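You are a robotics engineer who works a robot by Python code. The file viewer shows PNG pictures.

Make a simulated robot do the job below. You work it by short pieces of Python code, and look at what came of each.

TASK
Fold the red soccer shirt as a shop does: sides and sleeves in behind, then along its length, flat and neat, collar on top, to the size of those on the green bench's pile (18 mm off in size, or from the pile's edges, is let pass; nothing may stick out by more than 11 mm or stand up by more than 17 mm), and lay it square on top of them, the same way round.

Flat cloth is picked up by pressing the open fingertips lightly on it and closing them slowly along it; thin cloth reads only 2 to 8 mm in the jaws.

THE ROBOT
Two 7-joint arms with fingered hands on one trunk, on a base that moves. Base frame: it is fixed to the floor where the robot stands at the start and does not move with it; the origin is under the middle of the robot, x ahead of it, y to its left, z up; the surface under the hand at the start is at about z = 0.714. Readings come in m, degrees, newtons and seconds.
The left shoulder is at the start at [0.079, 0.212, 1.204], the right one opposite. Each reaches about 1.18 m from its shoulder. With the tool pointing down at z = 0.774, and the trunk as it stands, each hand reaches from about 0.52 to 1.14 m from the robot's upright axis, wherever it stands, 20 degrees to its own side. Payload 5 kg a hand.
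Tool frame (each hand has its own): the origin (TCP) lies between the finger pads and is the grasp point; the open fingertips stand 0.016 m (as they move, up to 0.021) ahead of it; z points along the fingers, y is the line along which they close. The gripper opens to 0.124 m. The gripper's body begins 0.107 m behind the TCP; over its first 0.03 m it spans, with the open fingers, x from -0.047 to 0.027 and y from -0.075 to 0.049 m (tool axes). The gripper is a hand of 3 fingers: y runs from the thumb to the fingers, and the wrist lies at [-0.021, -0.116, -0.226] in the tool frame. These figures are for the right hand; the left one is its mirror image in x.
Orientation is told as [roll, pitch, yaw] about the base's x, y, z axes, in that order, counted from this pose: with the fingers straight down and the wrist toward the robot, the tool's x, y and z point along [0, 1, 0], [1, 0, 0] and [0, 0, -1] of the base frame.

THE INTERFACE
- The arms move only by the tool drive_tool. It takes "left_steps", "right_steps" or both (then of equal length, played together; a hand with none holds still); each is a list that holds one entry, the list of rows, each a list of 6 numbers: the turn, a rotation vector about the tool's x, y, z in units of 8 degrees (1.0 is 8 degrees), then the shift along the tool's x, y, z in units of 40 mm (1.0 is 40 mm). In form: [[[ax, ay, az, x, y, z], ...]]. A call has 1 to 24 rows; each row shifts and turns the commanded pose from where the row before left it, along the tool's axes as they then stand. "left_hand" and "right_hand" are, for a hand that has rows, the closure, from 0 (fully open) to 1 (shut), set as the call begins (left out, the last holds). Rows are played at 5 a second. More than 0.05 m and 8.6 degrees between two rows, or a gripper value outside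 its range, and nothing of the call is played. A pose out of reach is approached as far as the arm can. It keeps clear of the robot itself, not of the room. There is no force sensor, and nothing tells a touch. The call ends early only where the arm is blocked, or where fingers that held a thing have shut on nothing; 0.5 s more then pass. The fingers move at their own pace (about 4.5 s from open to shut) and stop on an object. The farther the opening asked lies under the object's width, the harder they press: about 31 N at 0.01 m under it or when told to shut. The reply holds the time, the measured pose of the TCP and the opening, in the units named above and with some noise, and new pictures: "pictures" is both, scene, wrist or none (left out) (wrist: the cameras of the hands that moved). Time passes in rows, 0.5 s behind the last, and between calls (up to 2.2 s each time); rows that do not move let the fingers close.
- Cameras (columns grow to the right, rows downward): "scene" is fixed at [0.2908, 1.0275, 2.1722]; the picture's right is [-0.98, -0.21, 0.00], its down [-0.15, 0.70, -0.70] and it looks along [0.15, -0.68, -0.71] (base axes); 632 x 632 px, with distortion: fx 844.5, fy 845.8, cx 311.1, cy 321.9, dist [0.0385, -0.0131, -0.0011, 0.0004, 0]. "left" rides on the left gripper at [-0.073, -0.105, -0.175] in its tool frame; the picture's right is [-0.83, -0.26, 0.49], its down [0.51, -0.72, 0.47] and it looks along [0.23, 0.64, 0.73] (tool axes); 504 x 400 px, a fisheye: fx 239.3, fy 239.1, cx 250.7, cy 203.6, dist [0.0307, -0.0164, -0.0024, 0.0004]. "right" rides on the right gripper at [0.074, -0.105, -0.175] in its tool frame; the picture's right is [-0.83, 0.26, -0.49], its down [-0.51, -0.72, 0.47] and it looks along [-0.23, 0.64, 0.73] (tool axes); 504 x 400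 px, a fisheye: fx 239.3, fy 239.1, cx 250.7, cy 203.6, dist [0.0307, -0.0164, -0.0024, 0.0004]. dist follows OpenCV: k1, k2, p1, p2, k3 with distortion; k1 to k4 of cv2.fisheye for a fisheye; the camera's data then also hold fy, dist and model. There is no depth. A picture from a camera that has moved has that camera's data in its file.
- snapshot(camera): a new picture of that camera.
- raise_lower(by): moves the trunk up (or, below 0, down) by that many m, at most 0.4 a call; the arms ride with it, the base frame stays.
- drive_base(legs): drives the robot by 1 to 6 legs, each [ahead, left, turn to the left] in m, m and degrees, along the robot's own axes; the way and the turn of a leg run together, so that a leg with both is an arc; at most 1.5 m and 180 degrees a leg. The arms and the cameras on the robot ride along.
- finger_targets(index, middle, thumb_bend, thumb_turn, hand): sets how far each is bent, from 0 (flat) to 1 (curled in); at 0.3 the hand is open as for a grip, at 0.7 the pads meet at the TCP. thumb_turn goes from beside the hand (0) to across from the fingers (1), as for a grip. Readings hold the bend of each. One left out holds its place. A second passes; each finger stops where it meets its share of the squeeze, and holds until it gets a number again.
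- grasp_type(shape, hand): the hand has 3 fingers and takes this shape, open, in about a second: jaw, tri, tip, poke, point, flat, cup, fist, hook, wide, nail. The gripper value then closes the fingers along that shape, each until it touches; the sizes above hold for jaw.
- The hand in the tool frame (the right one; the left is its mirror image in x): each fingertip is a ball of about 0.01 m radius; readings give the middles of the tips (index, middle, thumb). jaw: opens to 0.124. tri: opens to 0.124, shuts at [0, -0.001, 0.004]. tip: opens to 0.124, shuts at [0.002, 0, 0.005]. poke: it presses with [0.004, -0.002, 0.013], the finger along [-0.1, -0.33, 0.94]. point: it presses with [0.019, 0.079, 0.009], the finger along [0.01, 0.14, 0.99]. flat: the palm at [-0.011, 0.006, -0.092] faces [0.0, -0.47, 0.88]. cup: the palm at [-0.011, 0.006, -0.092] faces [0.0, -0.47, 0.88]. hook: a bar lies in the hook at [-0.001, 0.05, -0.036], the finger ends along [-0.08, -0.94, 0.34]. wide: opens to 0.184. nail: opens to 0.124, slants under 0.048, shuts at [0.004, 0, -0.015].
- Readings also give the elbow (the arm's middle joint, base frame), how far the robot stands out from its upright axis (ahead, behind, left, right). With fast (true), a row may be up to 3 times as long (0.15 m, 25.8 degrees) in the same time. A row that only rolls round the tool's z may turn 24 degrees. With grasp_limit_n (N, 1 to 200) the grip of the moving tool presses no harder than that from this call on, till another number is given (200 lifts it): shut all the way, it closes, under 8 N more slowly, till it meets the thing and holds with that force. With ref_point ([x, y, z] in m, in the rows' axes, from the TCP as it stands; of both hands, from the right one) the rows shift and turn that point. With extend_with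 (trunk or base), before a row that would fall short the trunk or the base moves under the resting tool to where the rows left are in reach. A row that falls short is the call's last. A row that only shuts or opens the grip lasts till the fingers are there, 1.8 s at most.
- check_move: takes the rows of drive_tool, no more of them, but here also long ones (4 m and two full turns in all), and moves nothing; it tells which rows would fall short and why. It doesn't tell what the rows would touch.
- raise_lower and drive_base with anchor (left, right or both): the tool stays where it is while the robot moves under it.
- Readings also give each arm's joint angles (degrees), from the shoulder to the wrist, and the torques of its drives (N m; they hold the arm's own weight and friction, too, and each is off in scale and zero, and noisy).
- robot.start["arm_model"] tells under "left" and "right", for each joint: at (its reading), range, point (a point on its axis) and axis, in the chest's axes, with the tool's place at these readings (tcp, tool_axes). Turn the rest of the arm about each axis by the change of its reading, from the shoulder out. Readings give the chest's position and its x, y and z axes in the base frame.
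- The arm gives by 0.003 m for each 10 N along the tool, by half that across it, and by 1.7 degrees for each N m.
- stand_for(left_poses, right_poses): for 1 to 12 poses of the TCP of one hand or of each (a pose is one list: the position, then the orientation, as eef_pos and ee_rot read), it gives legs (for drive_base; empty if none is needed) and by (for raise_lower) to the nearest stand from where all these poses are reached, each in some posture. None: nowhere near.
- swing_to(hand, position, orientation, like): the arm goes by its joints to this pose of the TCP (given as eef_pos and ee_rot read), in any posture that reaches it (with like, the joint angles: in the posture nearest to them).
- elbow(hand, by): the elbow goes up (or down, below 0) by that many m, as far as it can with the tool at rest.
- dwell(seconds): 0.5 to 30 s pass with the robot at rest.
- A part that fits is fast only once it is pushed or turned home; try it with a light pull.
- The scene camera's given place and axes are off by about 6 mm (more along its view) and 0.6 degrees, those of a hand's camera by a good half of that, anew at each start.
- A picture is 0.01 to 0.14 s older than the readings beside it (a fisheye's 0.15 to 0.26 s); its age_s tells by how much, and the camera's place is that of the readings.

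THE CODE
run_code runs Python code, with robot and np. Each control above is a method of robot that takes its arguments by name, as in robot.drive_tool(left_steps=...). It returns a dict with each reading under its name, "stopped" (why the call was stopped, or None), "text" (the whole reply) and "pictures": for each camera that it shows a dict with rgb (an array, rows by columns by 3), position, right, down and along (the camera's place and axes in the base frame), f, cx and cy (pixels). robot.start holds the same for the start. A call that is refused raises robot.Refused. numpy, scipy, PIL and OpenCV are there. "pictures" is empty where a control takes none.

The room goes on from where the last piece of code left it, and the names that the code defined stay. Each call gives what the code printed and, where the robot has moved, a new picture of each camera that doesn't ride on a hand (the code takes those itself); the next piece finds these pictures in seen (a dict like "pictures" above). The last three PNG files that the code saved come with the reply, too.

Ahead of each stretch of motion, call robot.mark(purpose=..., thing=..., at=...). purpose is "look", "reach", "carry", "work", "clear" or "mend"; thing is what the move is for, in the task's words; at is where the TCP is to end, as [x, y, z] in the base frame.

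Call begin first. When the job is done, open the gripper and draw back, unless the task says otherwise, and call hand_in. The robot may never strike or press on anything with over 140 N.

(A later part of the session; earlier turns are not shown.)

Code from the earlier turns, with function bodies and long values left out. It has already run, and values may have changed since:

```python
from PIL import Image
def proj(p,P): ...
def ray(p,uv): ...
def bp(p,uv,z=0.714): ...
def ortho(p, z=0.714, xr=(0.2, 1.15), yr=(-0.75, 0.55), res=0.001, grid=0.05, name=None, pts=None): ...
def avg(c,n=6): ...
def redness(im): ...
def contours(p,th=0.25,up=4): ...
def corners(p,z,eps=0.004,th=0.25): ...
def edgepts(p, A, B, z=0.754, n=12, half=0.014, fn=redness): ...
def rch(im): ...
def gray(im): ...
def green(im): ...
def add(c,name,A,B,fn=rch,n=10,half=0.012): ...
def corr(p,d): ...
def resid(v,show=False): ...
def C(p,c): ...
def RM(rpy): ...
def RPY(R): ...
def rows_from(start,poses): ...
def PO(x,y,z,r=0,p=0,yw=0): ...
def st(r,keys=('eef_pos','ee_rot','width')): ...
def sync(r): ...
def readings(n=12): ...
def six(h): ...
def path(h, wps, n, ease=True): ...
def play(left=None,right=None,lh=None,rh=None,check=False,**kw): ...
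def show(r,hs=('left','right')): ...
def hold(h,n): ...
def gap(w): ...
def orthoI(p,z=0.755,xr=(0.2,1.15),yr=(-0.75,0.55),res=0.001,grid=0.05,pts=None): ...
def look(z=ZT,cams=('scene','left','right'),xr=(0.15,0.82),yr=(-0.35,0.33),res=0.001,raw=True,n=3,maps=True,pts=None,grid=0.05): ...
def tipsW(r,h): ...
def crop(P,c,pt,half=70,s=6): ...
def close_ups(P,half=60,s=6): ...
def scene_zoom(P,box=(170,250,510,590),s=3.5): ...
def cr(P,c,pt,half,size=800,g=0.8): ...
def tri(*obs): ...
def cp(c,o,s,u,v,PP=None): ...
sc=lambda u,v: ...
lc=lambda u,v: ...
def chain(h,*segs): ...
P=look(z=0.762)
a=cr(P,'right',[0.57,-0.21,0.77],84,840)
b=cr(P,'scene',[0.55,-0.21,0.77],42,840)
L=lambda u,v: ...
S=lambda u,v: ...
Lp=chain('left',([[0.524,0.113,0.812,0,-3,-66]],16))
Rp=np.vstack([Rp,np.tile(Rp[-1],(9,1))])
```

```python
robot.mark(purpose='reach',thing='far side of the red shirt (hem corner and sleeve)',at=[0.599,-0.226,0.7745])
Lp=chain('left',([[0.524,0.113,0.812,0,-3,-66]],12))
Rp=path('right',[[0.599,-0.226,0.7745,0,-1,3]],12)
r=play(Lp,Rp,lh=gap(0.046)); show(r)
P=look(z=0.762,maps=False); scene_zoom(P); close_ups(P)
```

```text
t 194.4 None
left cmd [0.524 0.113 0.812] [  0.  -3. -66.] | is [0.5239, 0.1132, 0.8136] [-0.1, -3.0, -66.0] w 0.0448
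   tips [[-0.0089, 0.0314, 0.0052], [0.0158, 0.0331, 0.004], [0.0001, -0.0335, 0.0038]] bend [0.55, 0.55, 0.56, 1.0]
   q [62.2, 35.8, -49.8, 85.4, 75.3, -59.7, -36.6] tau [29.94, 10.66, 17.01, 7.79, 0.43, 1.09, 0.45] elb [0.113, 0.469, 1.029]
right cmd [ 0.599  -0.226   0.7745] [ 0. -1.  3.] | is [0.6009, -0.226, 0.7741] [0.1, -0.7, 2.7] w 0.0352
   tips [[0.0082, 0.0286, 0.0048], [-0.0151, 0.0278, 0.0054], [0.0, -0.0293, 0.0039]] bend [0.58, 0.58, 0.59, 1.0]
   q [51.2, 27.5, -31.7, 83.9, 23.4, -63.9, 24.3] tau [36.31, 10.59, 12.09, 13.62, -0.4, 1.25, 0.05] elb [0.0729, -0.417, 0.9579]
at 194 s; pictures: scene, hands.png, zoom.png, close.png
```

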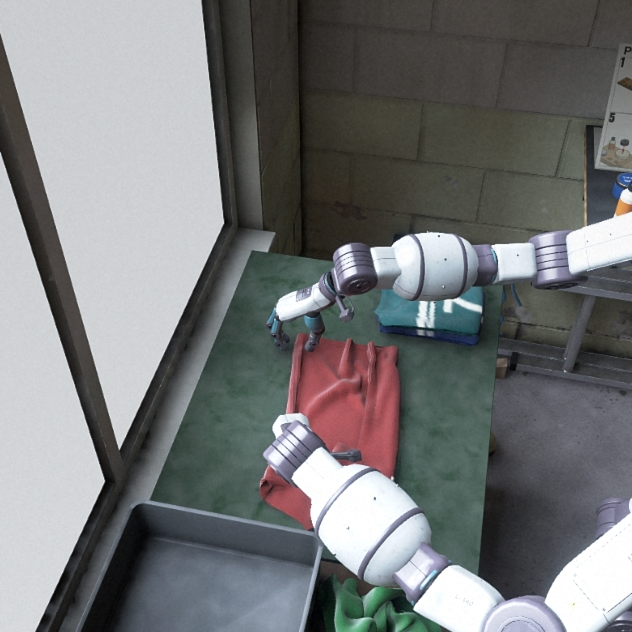

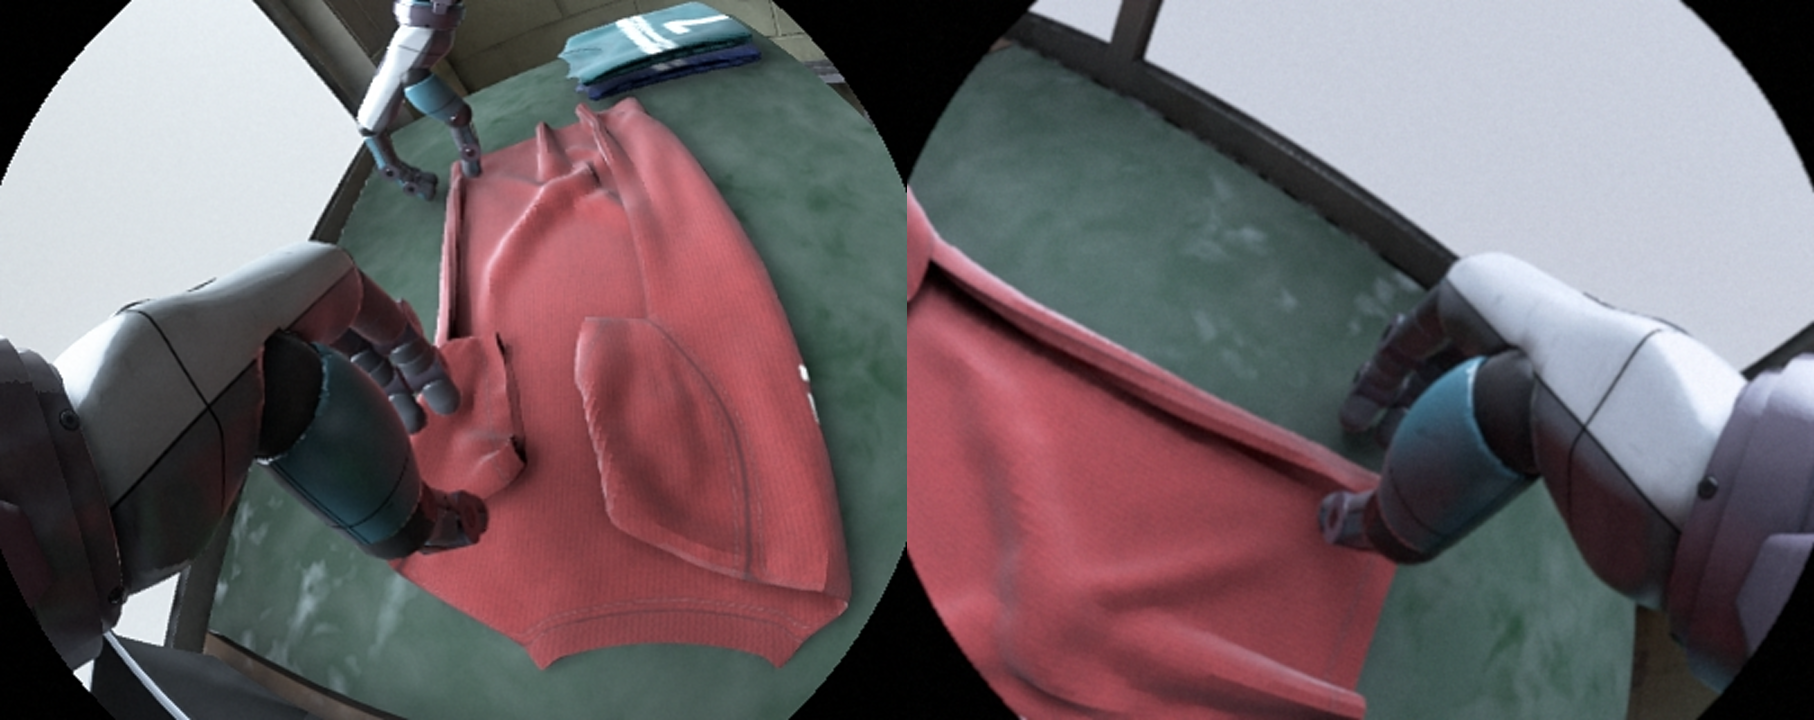

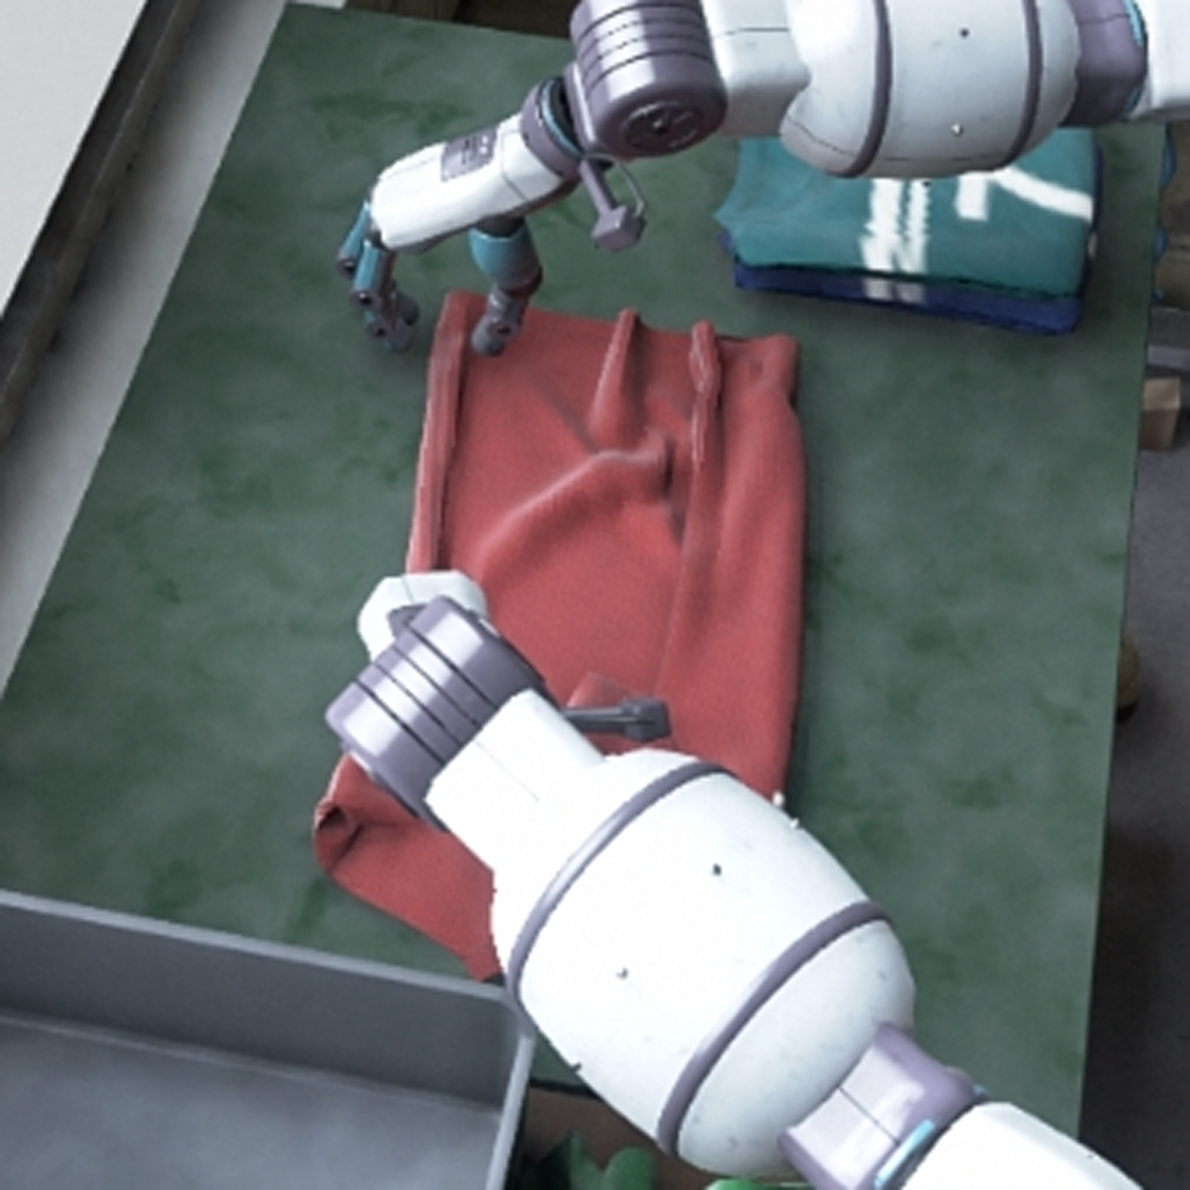

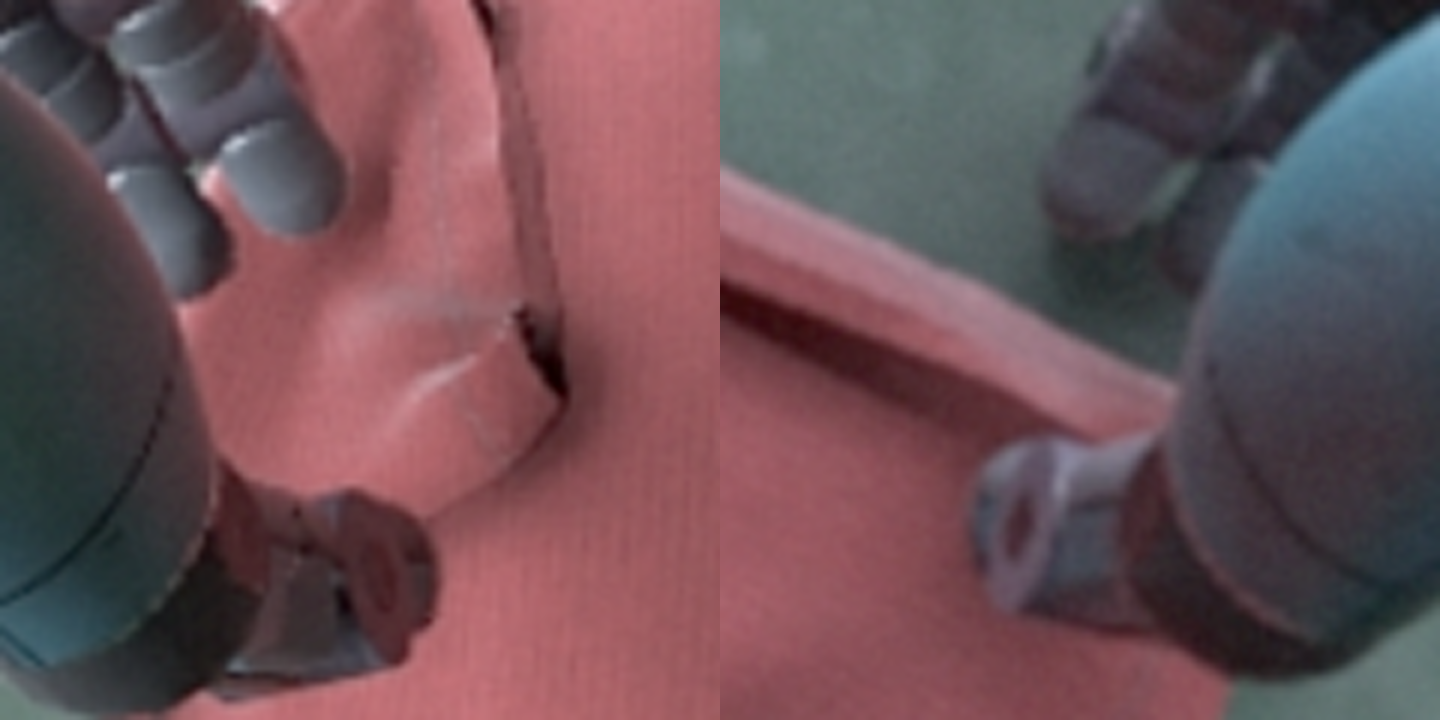

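```python
robot.mark(purpose='reach',thing='far hem corner of the red shirt',at=[0.599,-0.226,0.7745])
r=play(None,hold('right',2),rh=1.0); show(r,['right'])
P=look(z=0.762,maps=False,raw=False)
Image.fromarray(np.hstack([cr(P,'right',[0.6,-0.22,0.77],60,720),cr(P,'left',[0.58,-0.22,0.77],40,720),cr(P,'scene',[0.58,-0.22,0.77],40,720)])).save('c1.png')
```

```text
t 196.8 None
right cmd [ 0.599  -0.226   0.7745] [ 0. -1.  3.] | is [0.6008, -0.226, 0.7746] [0.1, -0.8, 2.7] w 0.0
   tips [[0.0098, 0.0047, 0.005], [-0.0161, 0.0006, 0.0035], [-0.0015, -0.0036, 0.0038]] bend [0.7, 0.72, 0.7, 1.0]
   q [51.2, 27.5, -31.7, 83.9, 23.4, -63.9, 24.3] tau [35.24, 10.16, 12.69, 13.33, -0.45, 1.26, 0.16] elb [0.0729, -0.417, 0.9579]
right origin 185 194 scale 6.0
left origin 219 57 scale 9.0
scene origin 266 307 scale 9.0
at 197 s; pictures: scene
```

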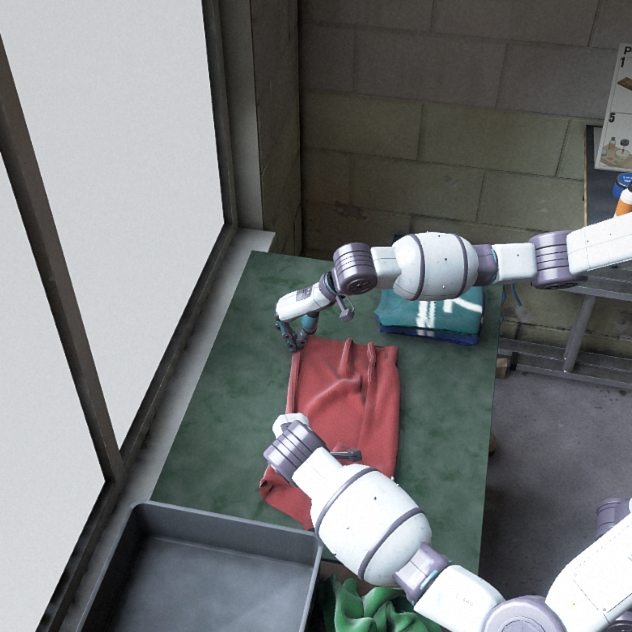

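View /workdir/runs/start0/c1.png

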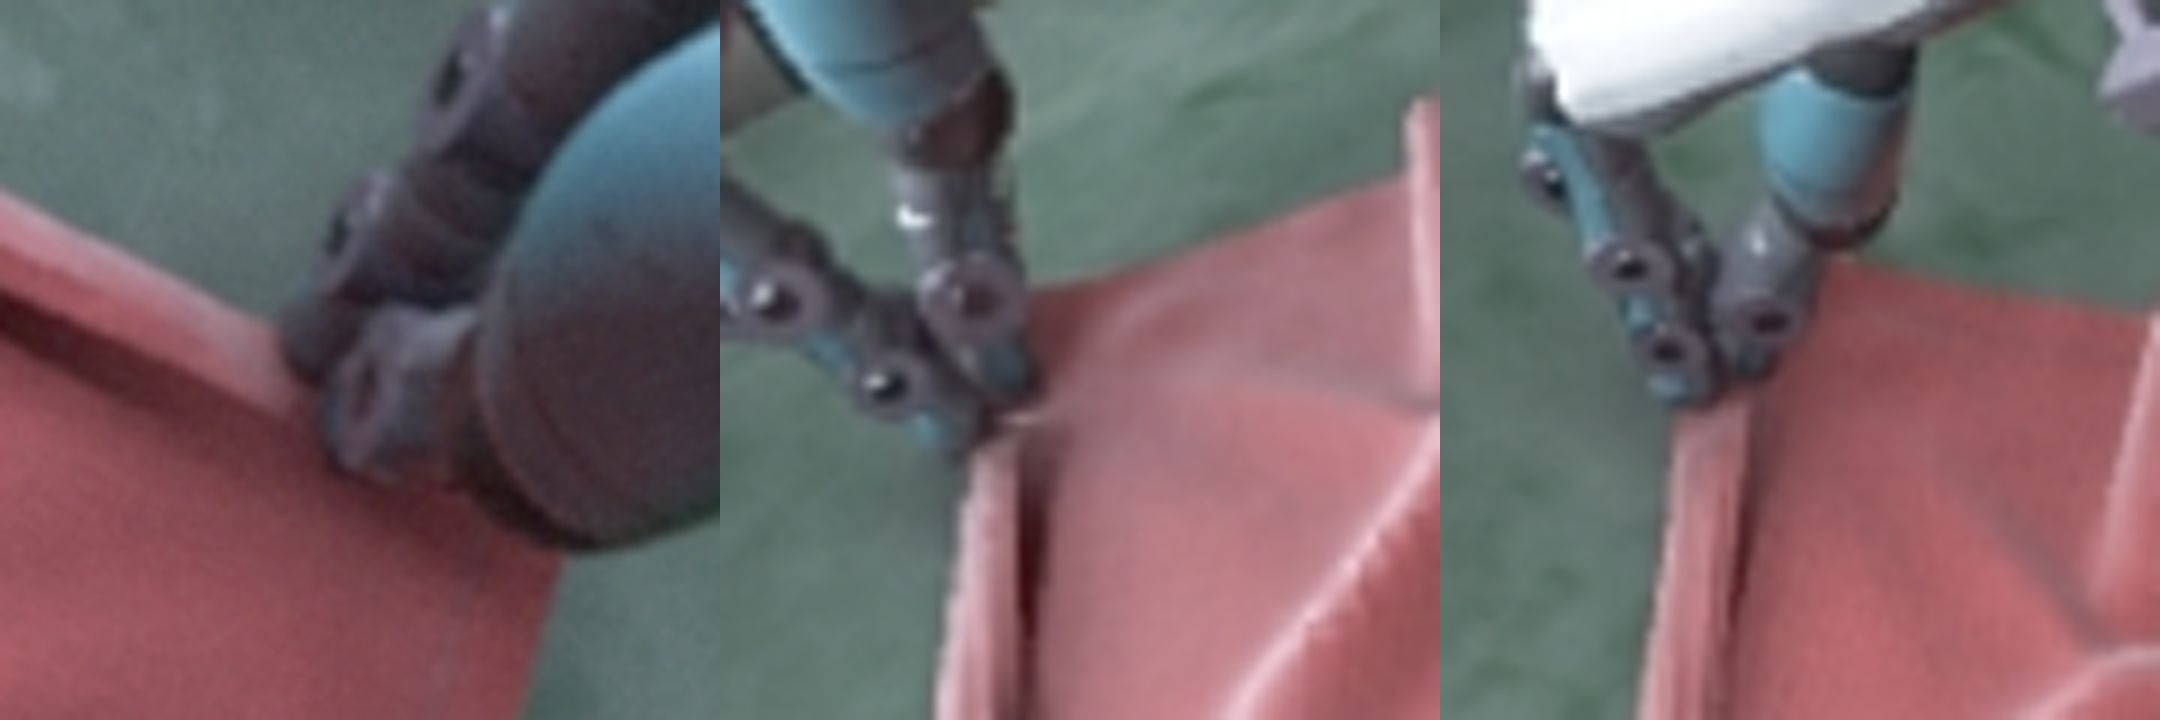

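```python
robot.mark(purpose='work',thing='far hem corner of the red shirt',at=[0.603,-0.227,0.789])
r=play(None,path('right',[[0.603,-0.227,0.789,0,-1,3]],3)); show(r,['right'])
P=look(z=0.762,maps=False,raw=False)
Image.fromarray(np.hstack([cr(P,'right',[0.6,-0.22,0.77],60,600),cr(P,'left',[0.58,-0.22,0.77],40,600),cr(P,'scene',[0.58,-0.22,0.77],40,600)])).save('c3.png')
```

```text
t 197.9 None
right cmd [ 0.603 -0.227  0.789] [ 0. -1.  3.] | is [0.6054, -0.227, 0.7892] [0.1, -0.7, 2.7] w 0.0
   tips [[0.0087, 0.0072, 0.0053], [-0.0153, 0.0041, 0.0035], [-0.0013, -0.0063, 0.0046]] bend [0.7, 0.71, 0.7, 1.0]
   q [52.1, 27.6, -31.4, 84.3, 24.0, -65.2, 24.0] tau [35.26, 9.87, 12.28, 12.8, -0.4, 1.26, 0.05] elb [0.079, -0.4181, 0.9631]
right origin 175 203 scale 5.0
left origin 219 57 scale 7.5
scene origin 266 307 scale 7.5
at 198 s; pictures: scene, c3.png
```

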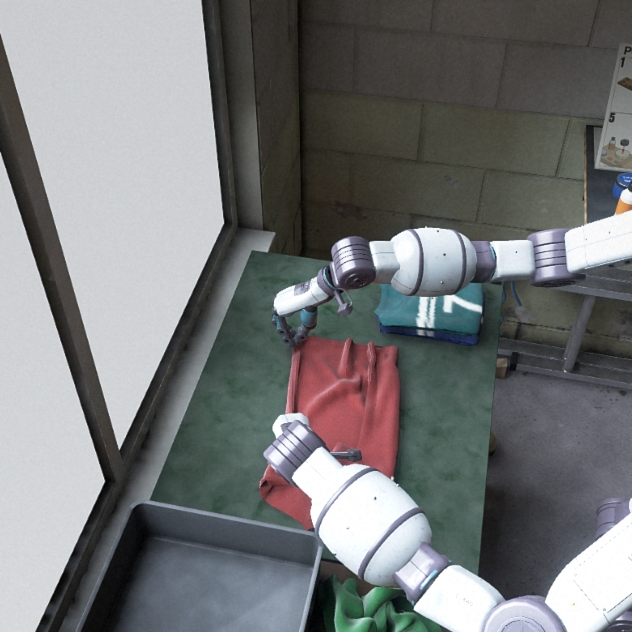

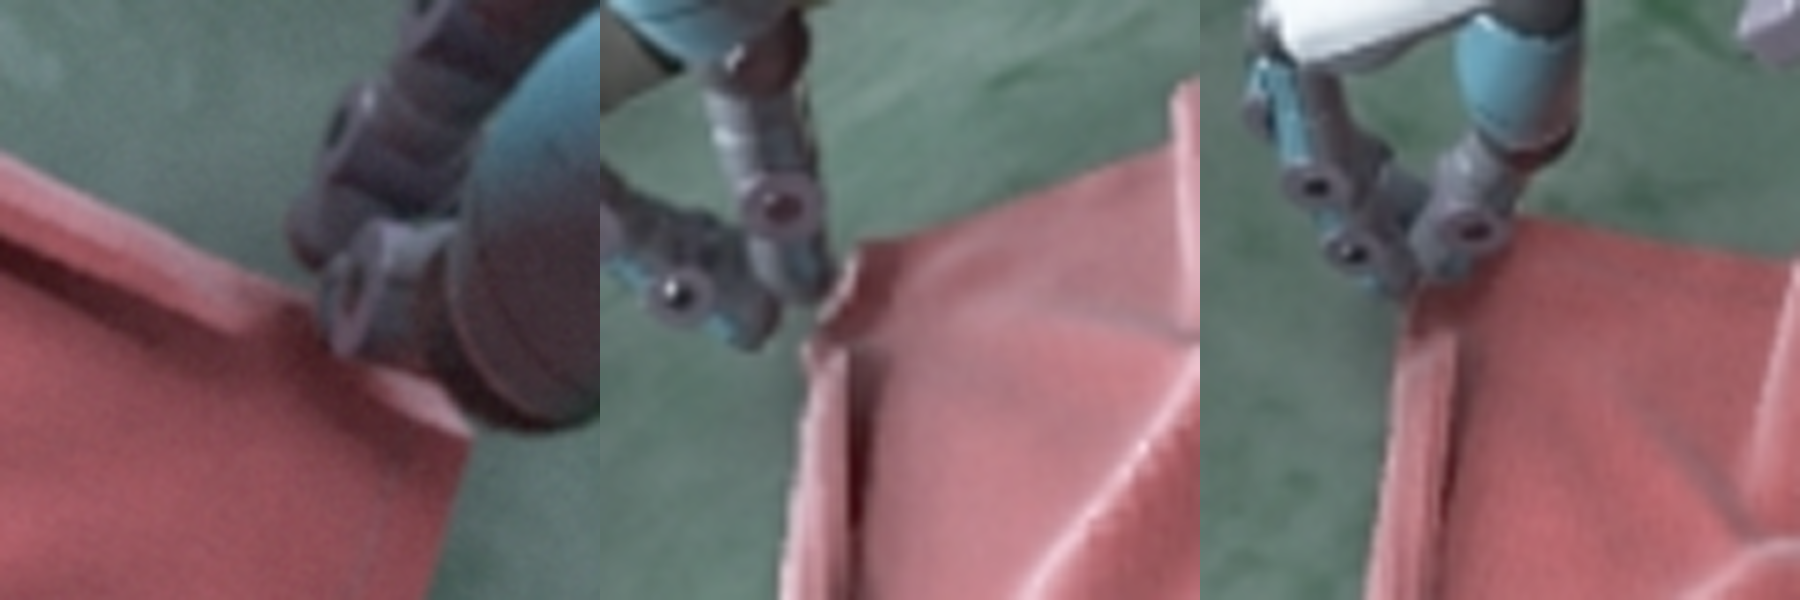

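```python
Rr=lambda u,v: cp('right',(175,203),5,u,v); Ll=lambda u,v: cp('left',(219,57),7.5,u-600,v); S=lambda u,v: cp('scene',(266,307),7.5,u-1200,v)
print('band end',tri(Rr(240,335),Ll(848,352),S(1455,335)))
for z in (0.757,0.762,0.767,0.772,0.777):
    print(z,'R inner',[bp(*Rr(*uv),z)[0,:2].round(3) for uv in [(240,335),(120,288),(0,232)]],'R outer',[bp(*Rr(*uv),z)[0,:2].round(3) for uv in [(230,272),(120,215),(0,152)]])
    print('    S inner',[bp(*S(*uv),z)[0,:2].round(3) for uv in [(1455,340),(1450,450),(1437,590)]],'outer',[bp(*S(*uv),z)[0,:2].round(3) for uv in [(1398,340),(1385,450),(1368,590)]])
    print('    L inner',[bp(*Ll(*uv),z)[0,:2].round(3) for uv in [(848,355),(848,450),(848,590)]],'outer',[bp(*Ll(*uv),z)[0,:2].round(3) for uv in [(803,355),(792,480),(780,590)]], 'corner',bp(*Ll(860,243),z)[0,:2].round(3))
print(tipsW(r,'right'))
```

```text
band end (array([ 0.5936, -0.2113,  0.7649]), [4.3, 2.5, 0.9])
0.757 R inner [array([ 0.593, -0.215]), array([ 0.59, -0.19]), array([ 0.587, -0.166])] R outer [array([ 0.604, -0.208]), array([ 0.603, -0.184]), array([ 0.601, -0.158])]
    S inner [array([ 0.594, -0.214]), array([ 0.585, -0.171]), array([ 0.577, -0.118])] outer [array([ 0.61 , -0.211]), array([ 0.604, -0.167]), array([ 0.597, -0.114])]
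    L inner [array([ 0.606, -0.228]), array([ 0.6 , -0.18]), array([ 0.591, -0.121])] outer [array([ 0.623, -0.238]), array([ 0.616, -0.176]), array([ 0.612, -0.131])] corner [ 0.612 -0.293]
0.762 R inner [array([ 0.591, -0.214]), array([ 0.587, -0.189]), array([ 0.585, -0.166])] R outer [array([ 0.602, -0.207]), array([ 0.6  , -0.183]), array([ 0.599, -0.158])]
    S inner [array([ 0.593, -0.21 ]), array([ 0.584, -0.167]), array([ 0.576, -0.114])] outer [array([ 0.609, -0.206]), array([ 0.603, -0.163]), array([ 0.595, -0.11 ])]
    L inner [array([ 0.602, -0.219]), array([ 0.595, -0.172]), array([ 0.587, -0.114])] outer [array([ 0.618, -0.229]), array([ 0.611, -0.168]), array([ 0.607, -0.123])] corner [ 0.607 -0.282]
0.767 R inner [array([ 0.589, -0.212]), array([ 0.585, -0.189]), array([ 0.583, -0.165])] R outer [array([ 0.599, -0.206]), array([ 0.598, -0.183]), array([ 0.596, -0.158])]
    S inner [array([ 0.592, -0.205]), array([ 0.583, -0.163]), array([ 0.575, -0.11 ])] outer [array([ 0.608, -0.202]), array([ 0.602, -0.159]), array([ 0.594, -0.106])]
    L inner [array([ 0.598, -0.209]), array([ 0.591, -0.163]), array([ 0.583, -0.107])] outer [array([ 0.614, -0.219]), array([ 0.607, -0.16 ]), array([ 0.603, -0.116])] corner [ 0.603 -0.272]
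0.772 R inner [array([ 0.586, -0.211]), array([ 0.583, -0.188]), array([ 0.58 , -0.165])] R outer [array([ 0.596, -0.205]), array([ 0.595, -0.182]), array([ 0.594, -0.158])]
    S inner [array([ 0.59 , -0.201]), array([ 0.582, -0.159]), array([ 0.574, -0.106])] outer [array([ 0.607, -0.197]), array([ 0.601, -0.155]), array([ 0.593, -0.102])]
    L inner [array([ 0.594, -0.2  ]), array([ 0.587, -0.155]), array([ 0.579, -0.1  ])] outer [array([ 0.609, -0.21 ]), array([ 0.602, -0.152]), array([ 0.598, -0.109])] corner [ 0.598 -0.261]
0.777 R inner [array([ 0.584, -0.21 ]), array([ 0.581, -0.187]), array([ 0.578, -0.165])] R outer [array([ 0.594, -0.204]), array([ 0.593, -0.182]), array([ 0.591, -0.158])]
    S inner [array([ 0.589, -0.197]), array([ 0.581, -0.154]), array([ 0.573, -0.102])] outer [array([ 0.606, -0.193]), array([ 0.6 , -0.15]), array([ 0.592, -0.098])]
    L inner [array([ 0.589, -0.191]), array([ 0.583, -0.147]), array([ 0.575, -0.094])] outer [array([ 0.604, -0.2  ]), array([ 0.598, -0.143]), array([ 0.594, -0.102])] corner [ 0.594 -0.25 ]
[[ 0.6122 -0.218   0.784 ]
 [ 0.6103 -0.2421  0.7857]
 [ 0.5992 -0.2286  0.7845]]
at 198 s; pictures: none, as the robot has not moved
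```

```python
robot.mark(purpose='mend',thing='far hem corner of the red shirt (missed pinch)',at=[0.592,-0.207,0.7705])
Rp=chain('right',([[0.593,-0.209,0.790,0,1.5,6]],8),([[0.592,-0.207,0.7705,0,1.5,6]],5))
r=play(None,Rp,rh=gap(0.037)); show(r,['right']); print(tipsW(r,'right'))
P=look(z=0.762,maps=False,raw=False)
Image.fromarray(np.hstack([cr(P,'right',[0.6,-0.21,0.77],60,600),cr(P,'left',[0.58,-0.21,0.77],40,600),cr(P,'scene',[0.58,-0.21,0.77],40,600)])).save('c4.png')
```

```text
t 201.4 None
right cmd [ 0.592  -0.207   0.7705] [0.  1.5 6. ] | is [0.594, -0.2072, 0.7712] [0.1, 1.3, 6.0] w 0.0378
   tips [[0.008, 0.0278, 0.0049], [-0.0155, 0.0277, 0.0055], [-0.0001, -0.0304, 0.0028]] bend [0.58, 0.58, 0.58, 1.0]
   q [52.2, 27.2, -33.5, 83.5, 26.1, -65.0, 21.9] tau [34.99, 10.3, 11.66, 12.61, -0.24, 1.31, 0.16] elb [0.0801, -0.4139, 0.9611]
[[ 0.6207 -0.1963  0.7657]
 [ 0.623  -0.2197  0.765 ]
 [ 0.5637 -0.2105  0.7691]]
right origin 197 192 scale 5.0
left origin 219 60 scale 7.5
scene origin 265 310 scale 7.5
at 201 s; pictures: scene, c4.png
```

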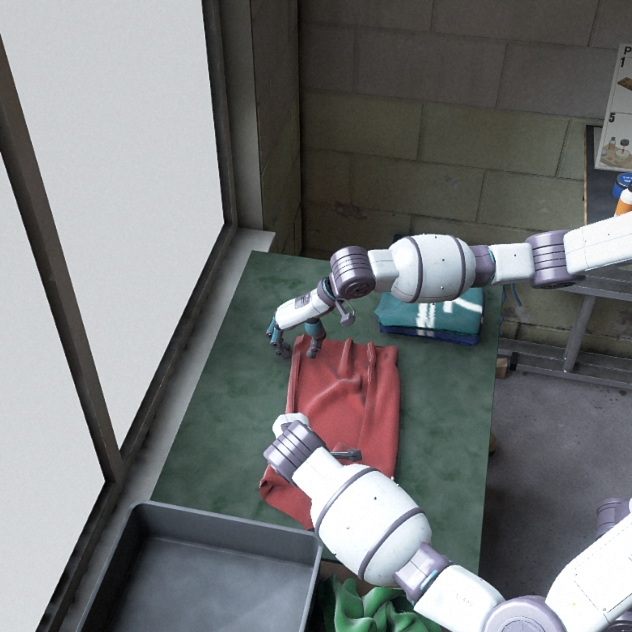

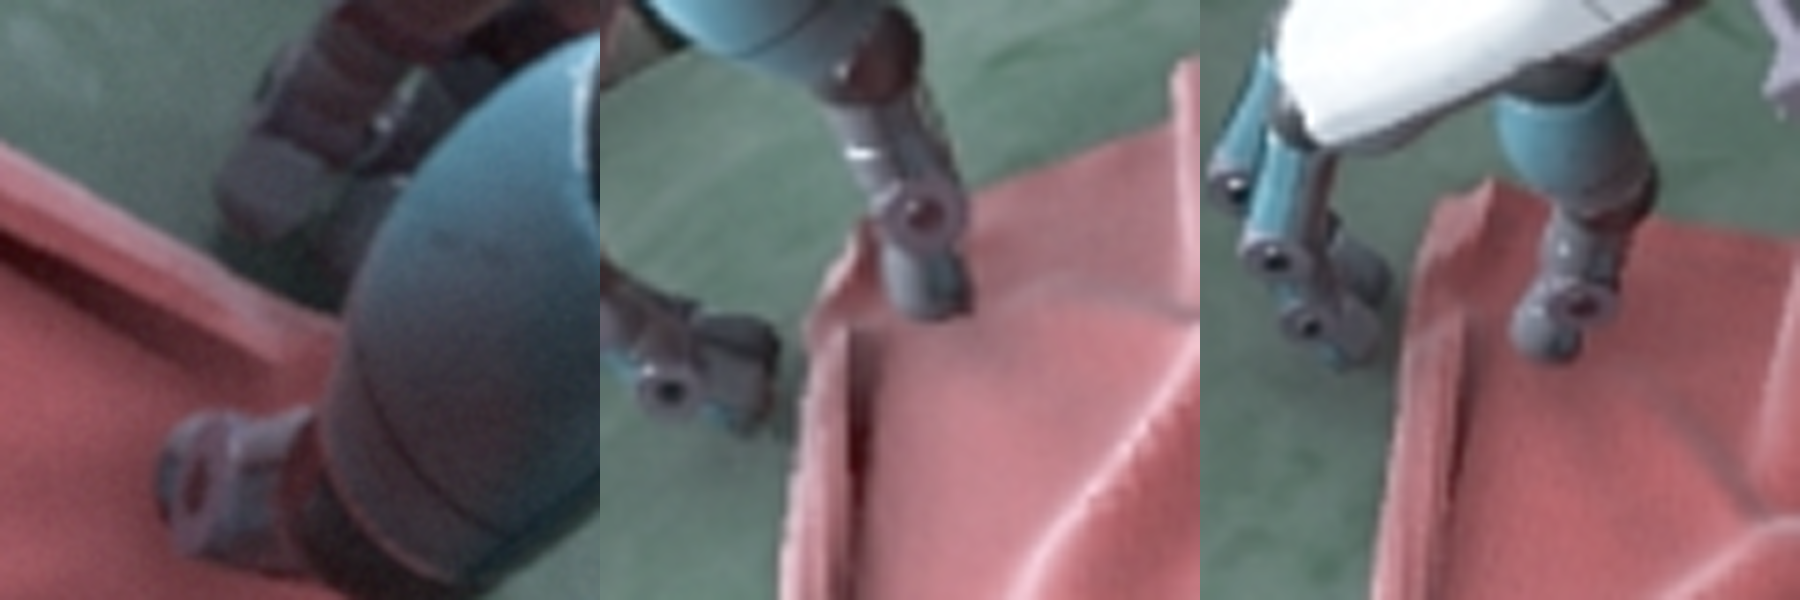

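```python
Rp=np.tile([0.592,-0.207,0.769,0,1.0,6],(8,1))
r=play(None,Rp,rh=1.0); show(r,['right']); print(tipsW(r,'right'))
P=look(z=0.762,maps=False,raw=False)
Image.fromarray(np.hstack([cr(P,'right',[0.6,-0.21,0.77],60,600),cr(P,'left',[0.58,-0.21,0.77],40,600),cr(P,'scene',[0.58,-0.21,0.77],40,600)])).save('c5.png')
```

```text
t 203.5 None
right cmd [ 0.592 -0.207  0.769] [-0.  1.  6.] | is [0.5936, -0.207, 0.7716] [0.2, 1.3, 6.0] w 0.0
   tips [[0.0094, 0.0056, 0.0057], [-0.0163, -0.0017, 0.0036], [0.0002, -0.011, 0.0043]] bend [0.69, 0.72, 0.7, 1.0]
   q [52.2, 27.2, -33.5, 83.5, 26.1, -65.0, 21.9] tau [31.2, 10.36, 10.77, 11.32, -0.44, 0.96, 0.05] elb [0.0801, -0.4139, 0.9611]
[[ 0.5981 -0.1971  0.7658]
 [ 0.5935 -0.2234  0.768 ]
 [ 0.5825 -0.2079  0.7676]]
right origin 197 192 scale 5.0
left origin 219 60 scale 7.5
scene origin 265 310 scale 7.5
at 204 s; pictures: scene, c5.png
```

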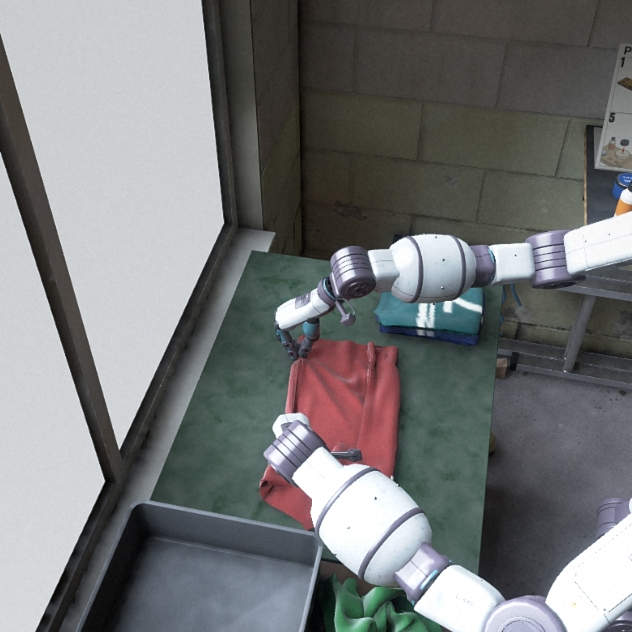

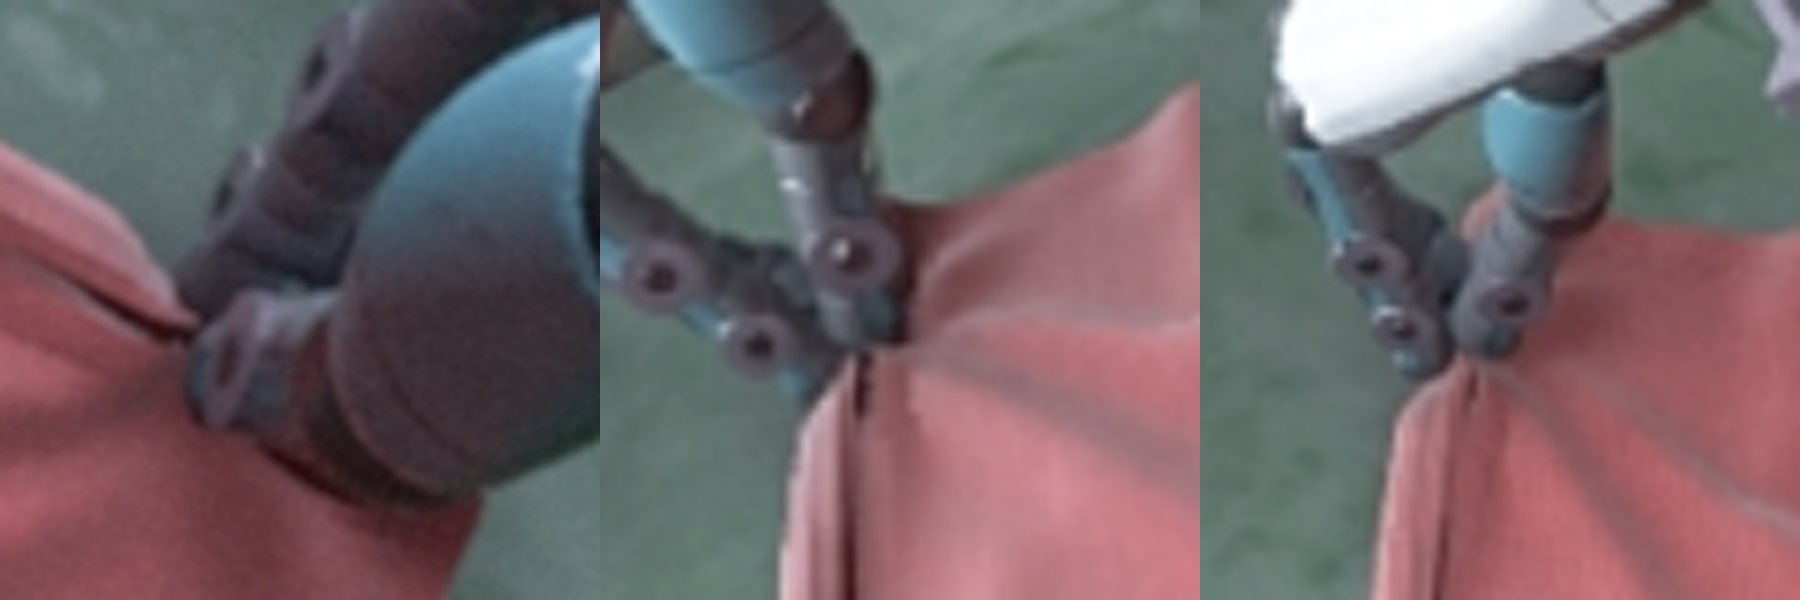

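```python
P=look(z=0.762,maps=False); scene_zoom(P)
Image.fromarray(np.hstack([orthoI(P[c],0.762,(0.28,0.68),(-0.32,0.28),0.0007) for c in ('scene','left')])).save('m3.png')
```

```text
at 204 s; pictures: hands.png, zoom.png, m3.png
```

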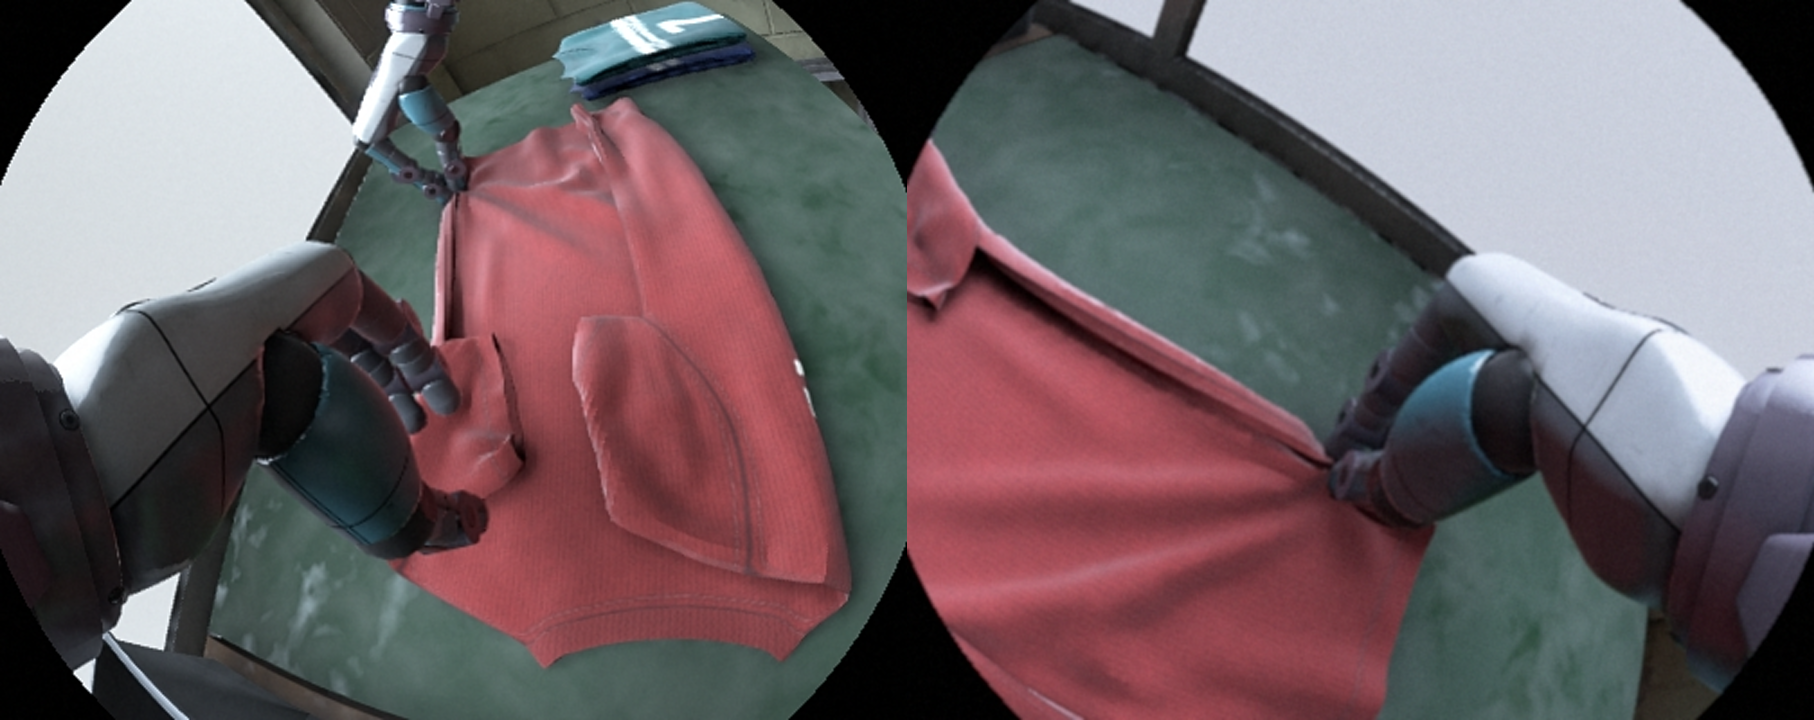

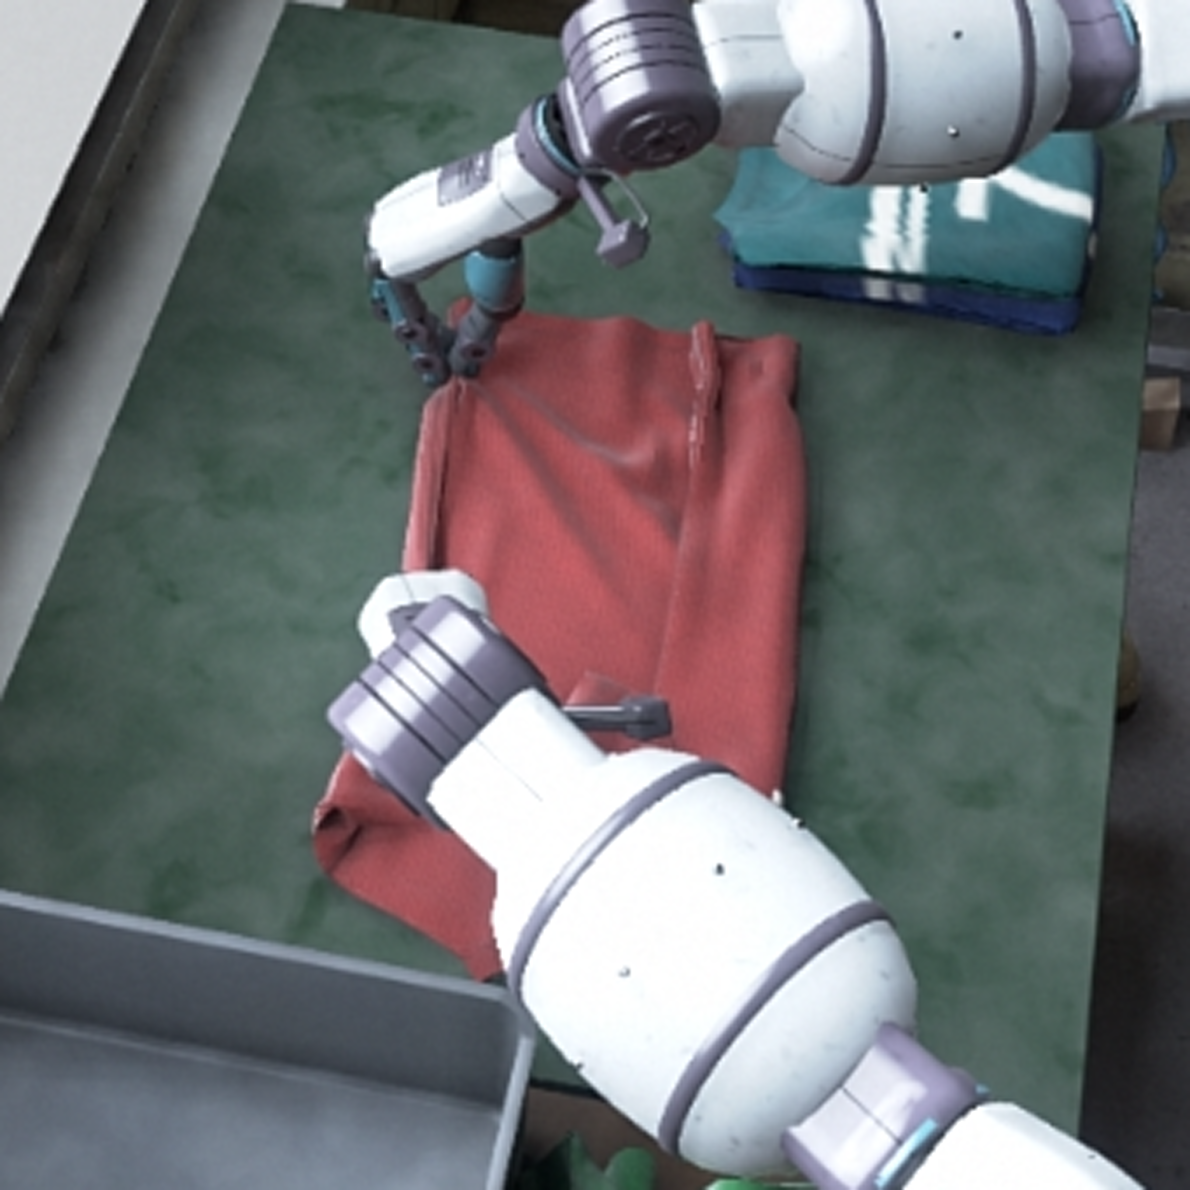

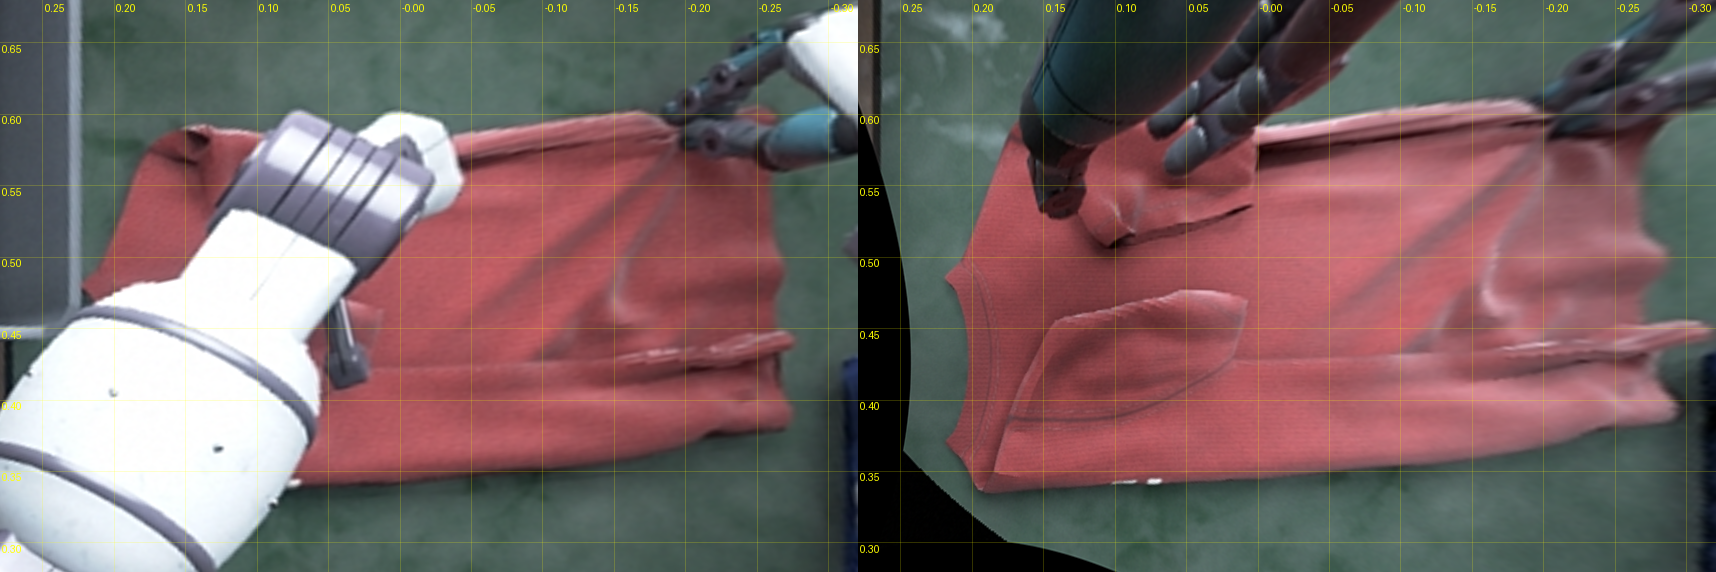

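```python
robot.mark(purpose='reach',thing='far sleeve of the red shirt',at=[0.526,0.109,0.777])
r=play(path('left',[[0.526,0.109,0.777,0,-4.5,-64]],6),None); show(r,['left']); print(tipsW(r,'left'))
P=look(z=0.762,maps=False,raw=False)
Image.fromarray(np.hstack([cr(P,'left',[0.526,0.11,0.77],75,900),cr(P,'right',[0.526,0.11,0.78],45,900)])).save('c6.png')
```

```text
t 205.4 None
left cmd [0.526 0.109 0.777] [  0.   -4.5 -64. ] | is [0.5255, 0.1097, 0.7792] [-0.1, -4.2, -64.0] w 0.0448
   tips [[-0.0089, 0.0314, 0.0052], [0.0158, 0.0331, 0.004], [0.0001, -0.0335, 0.0038]] bend [0.55, 0.55, 0.56, 1.0]
   q [59.8, 34.6, -49.5, 83.1, 74.2, -56.0, -37.4] tau [28.96, 12.11, 16.2, 8.19, 0.46, 1.17, 0.42] elb [0.1049, 0.4599, 1.0129]
[[0.5314 0.0773 0.7763]
 [0.5543 0.0867 0.7776]
 [0.5111 0.1395 0.773 ]]
left origin 181 176 scale 6.0
right origin -69 65 scale 10.0
Traceback (most recent call last):
  File "code78", line 4, in <module>
    Image.fromarray(np.hstack([cr(P,'left',[0.526,0.11,0.77],75,900),cr(P,'right',[0.526,0.11,0.78],45,900)])).save('c6.png')
                                                                     ~~^^^^^^^^^^^^^^^^^^^^^^^^^^^^^^^^^^^^
  File "code20", line 6, in cr
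    return cv2.resize(im,(size,size),interpolation=cv2.INTER_CUBIC)
           ~~~~~~~~~~^^^^^^^^^^^^^^^^^^^^^^^^^^^^^^^^^^^^^^^^^^^^^^
cv2.error: OpenCV(4.12.0) /io/opencv/modules/imgproc/src/resize.cpp:4208: error: (-215:Assertion failed) !ssize.empty() in function 'resize'
at 205 s; pictures: scene
```

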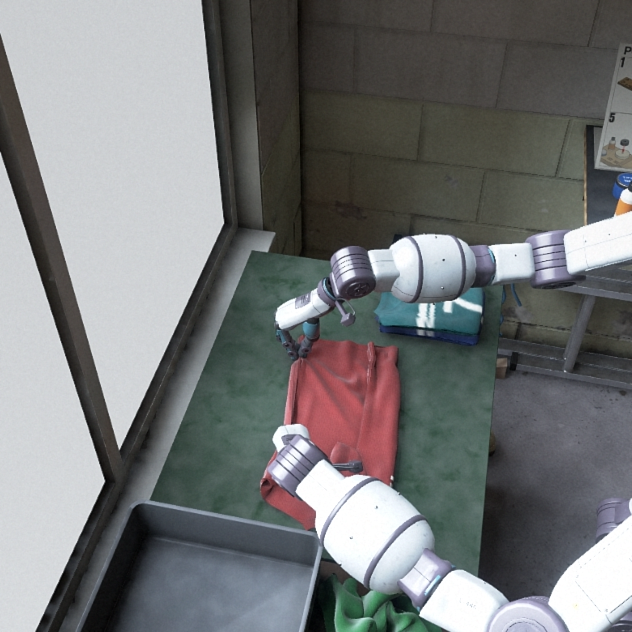

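```python
Image.fromarray(cr(P,'left',[0.526,0.11,0.77],75,900)).save('c6.png')
```

```text
left origin 181 176 scale 6.0
at 205 s; pictures: c6.png
```

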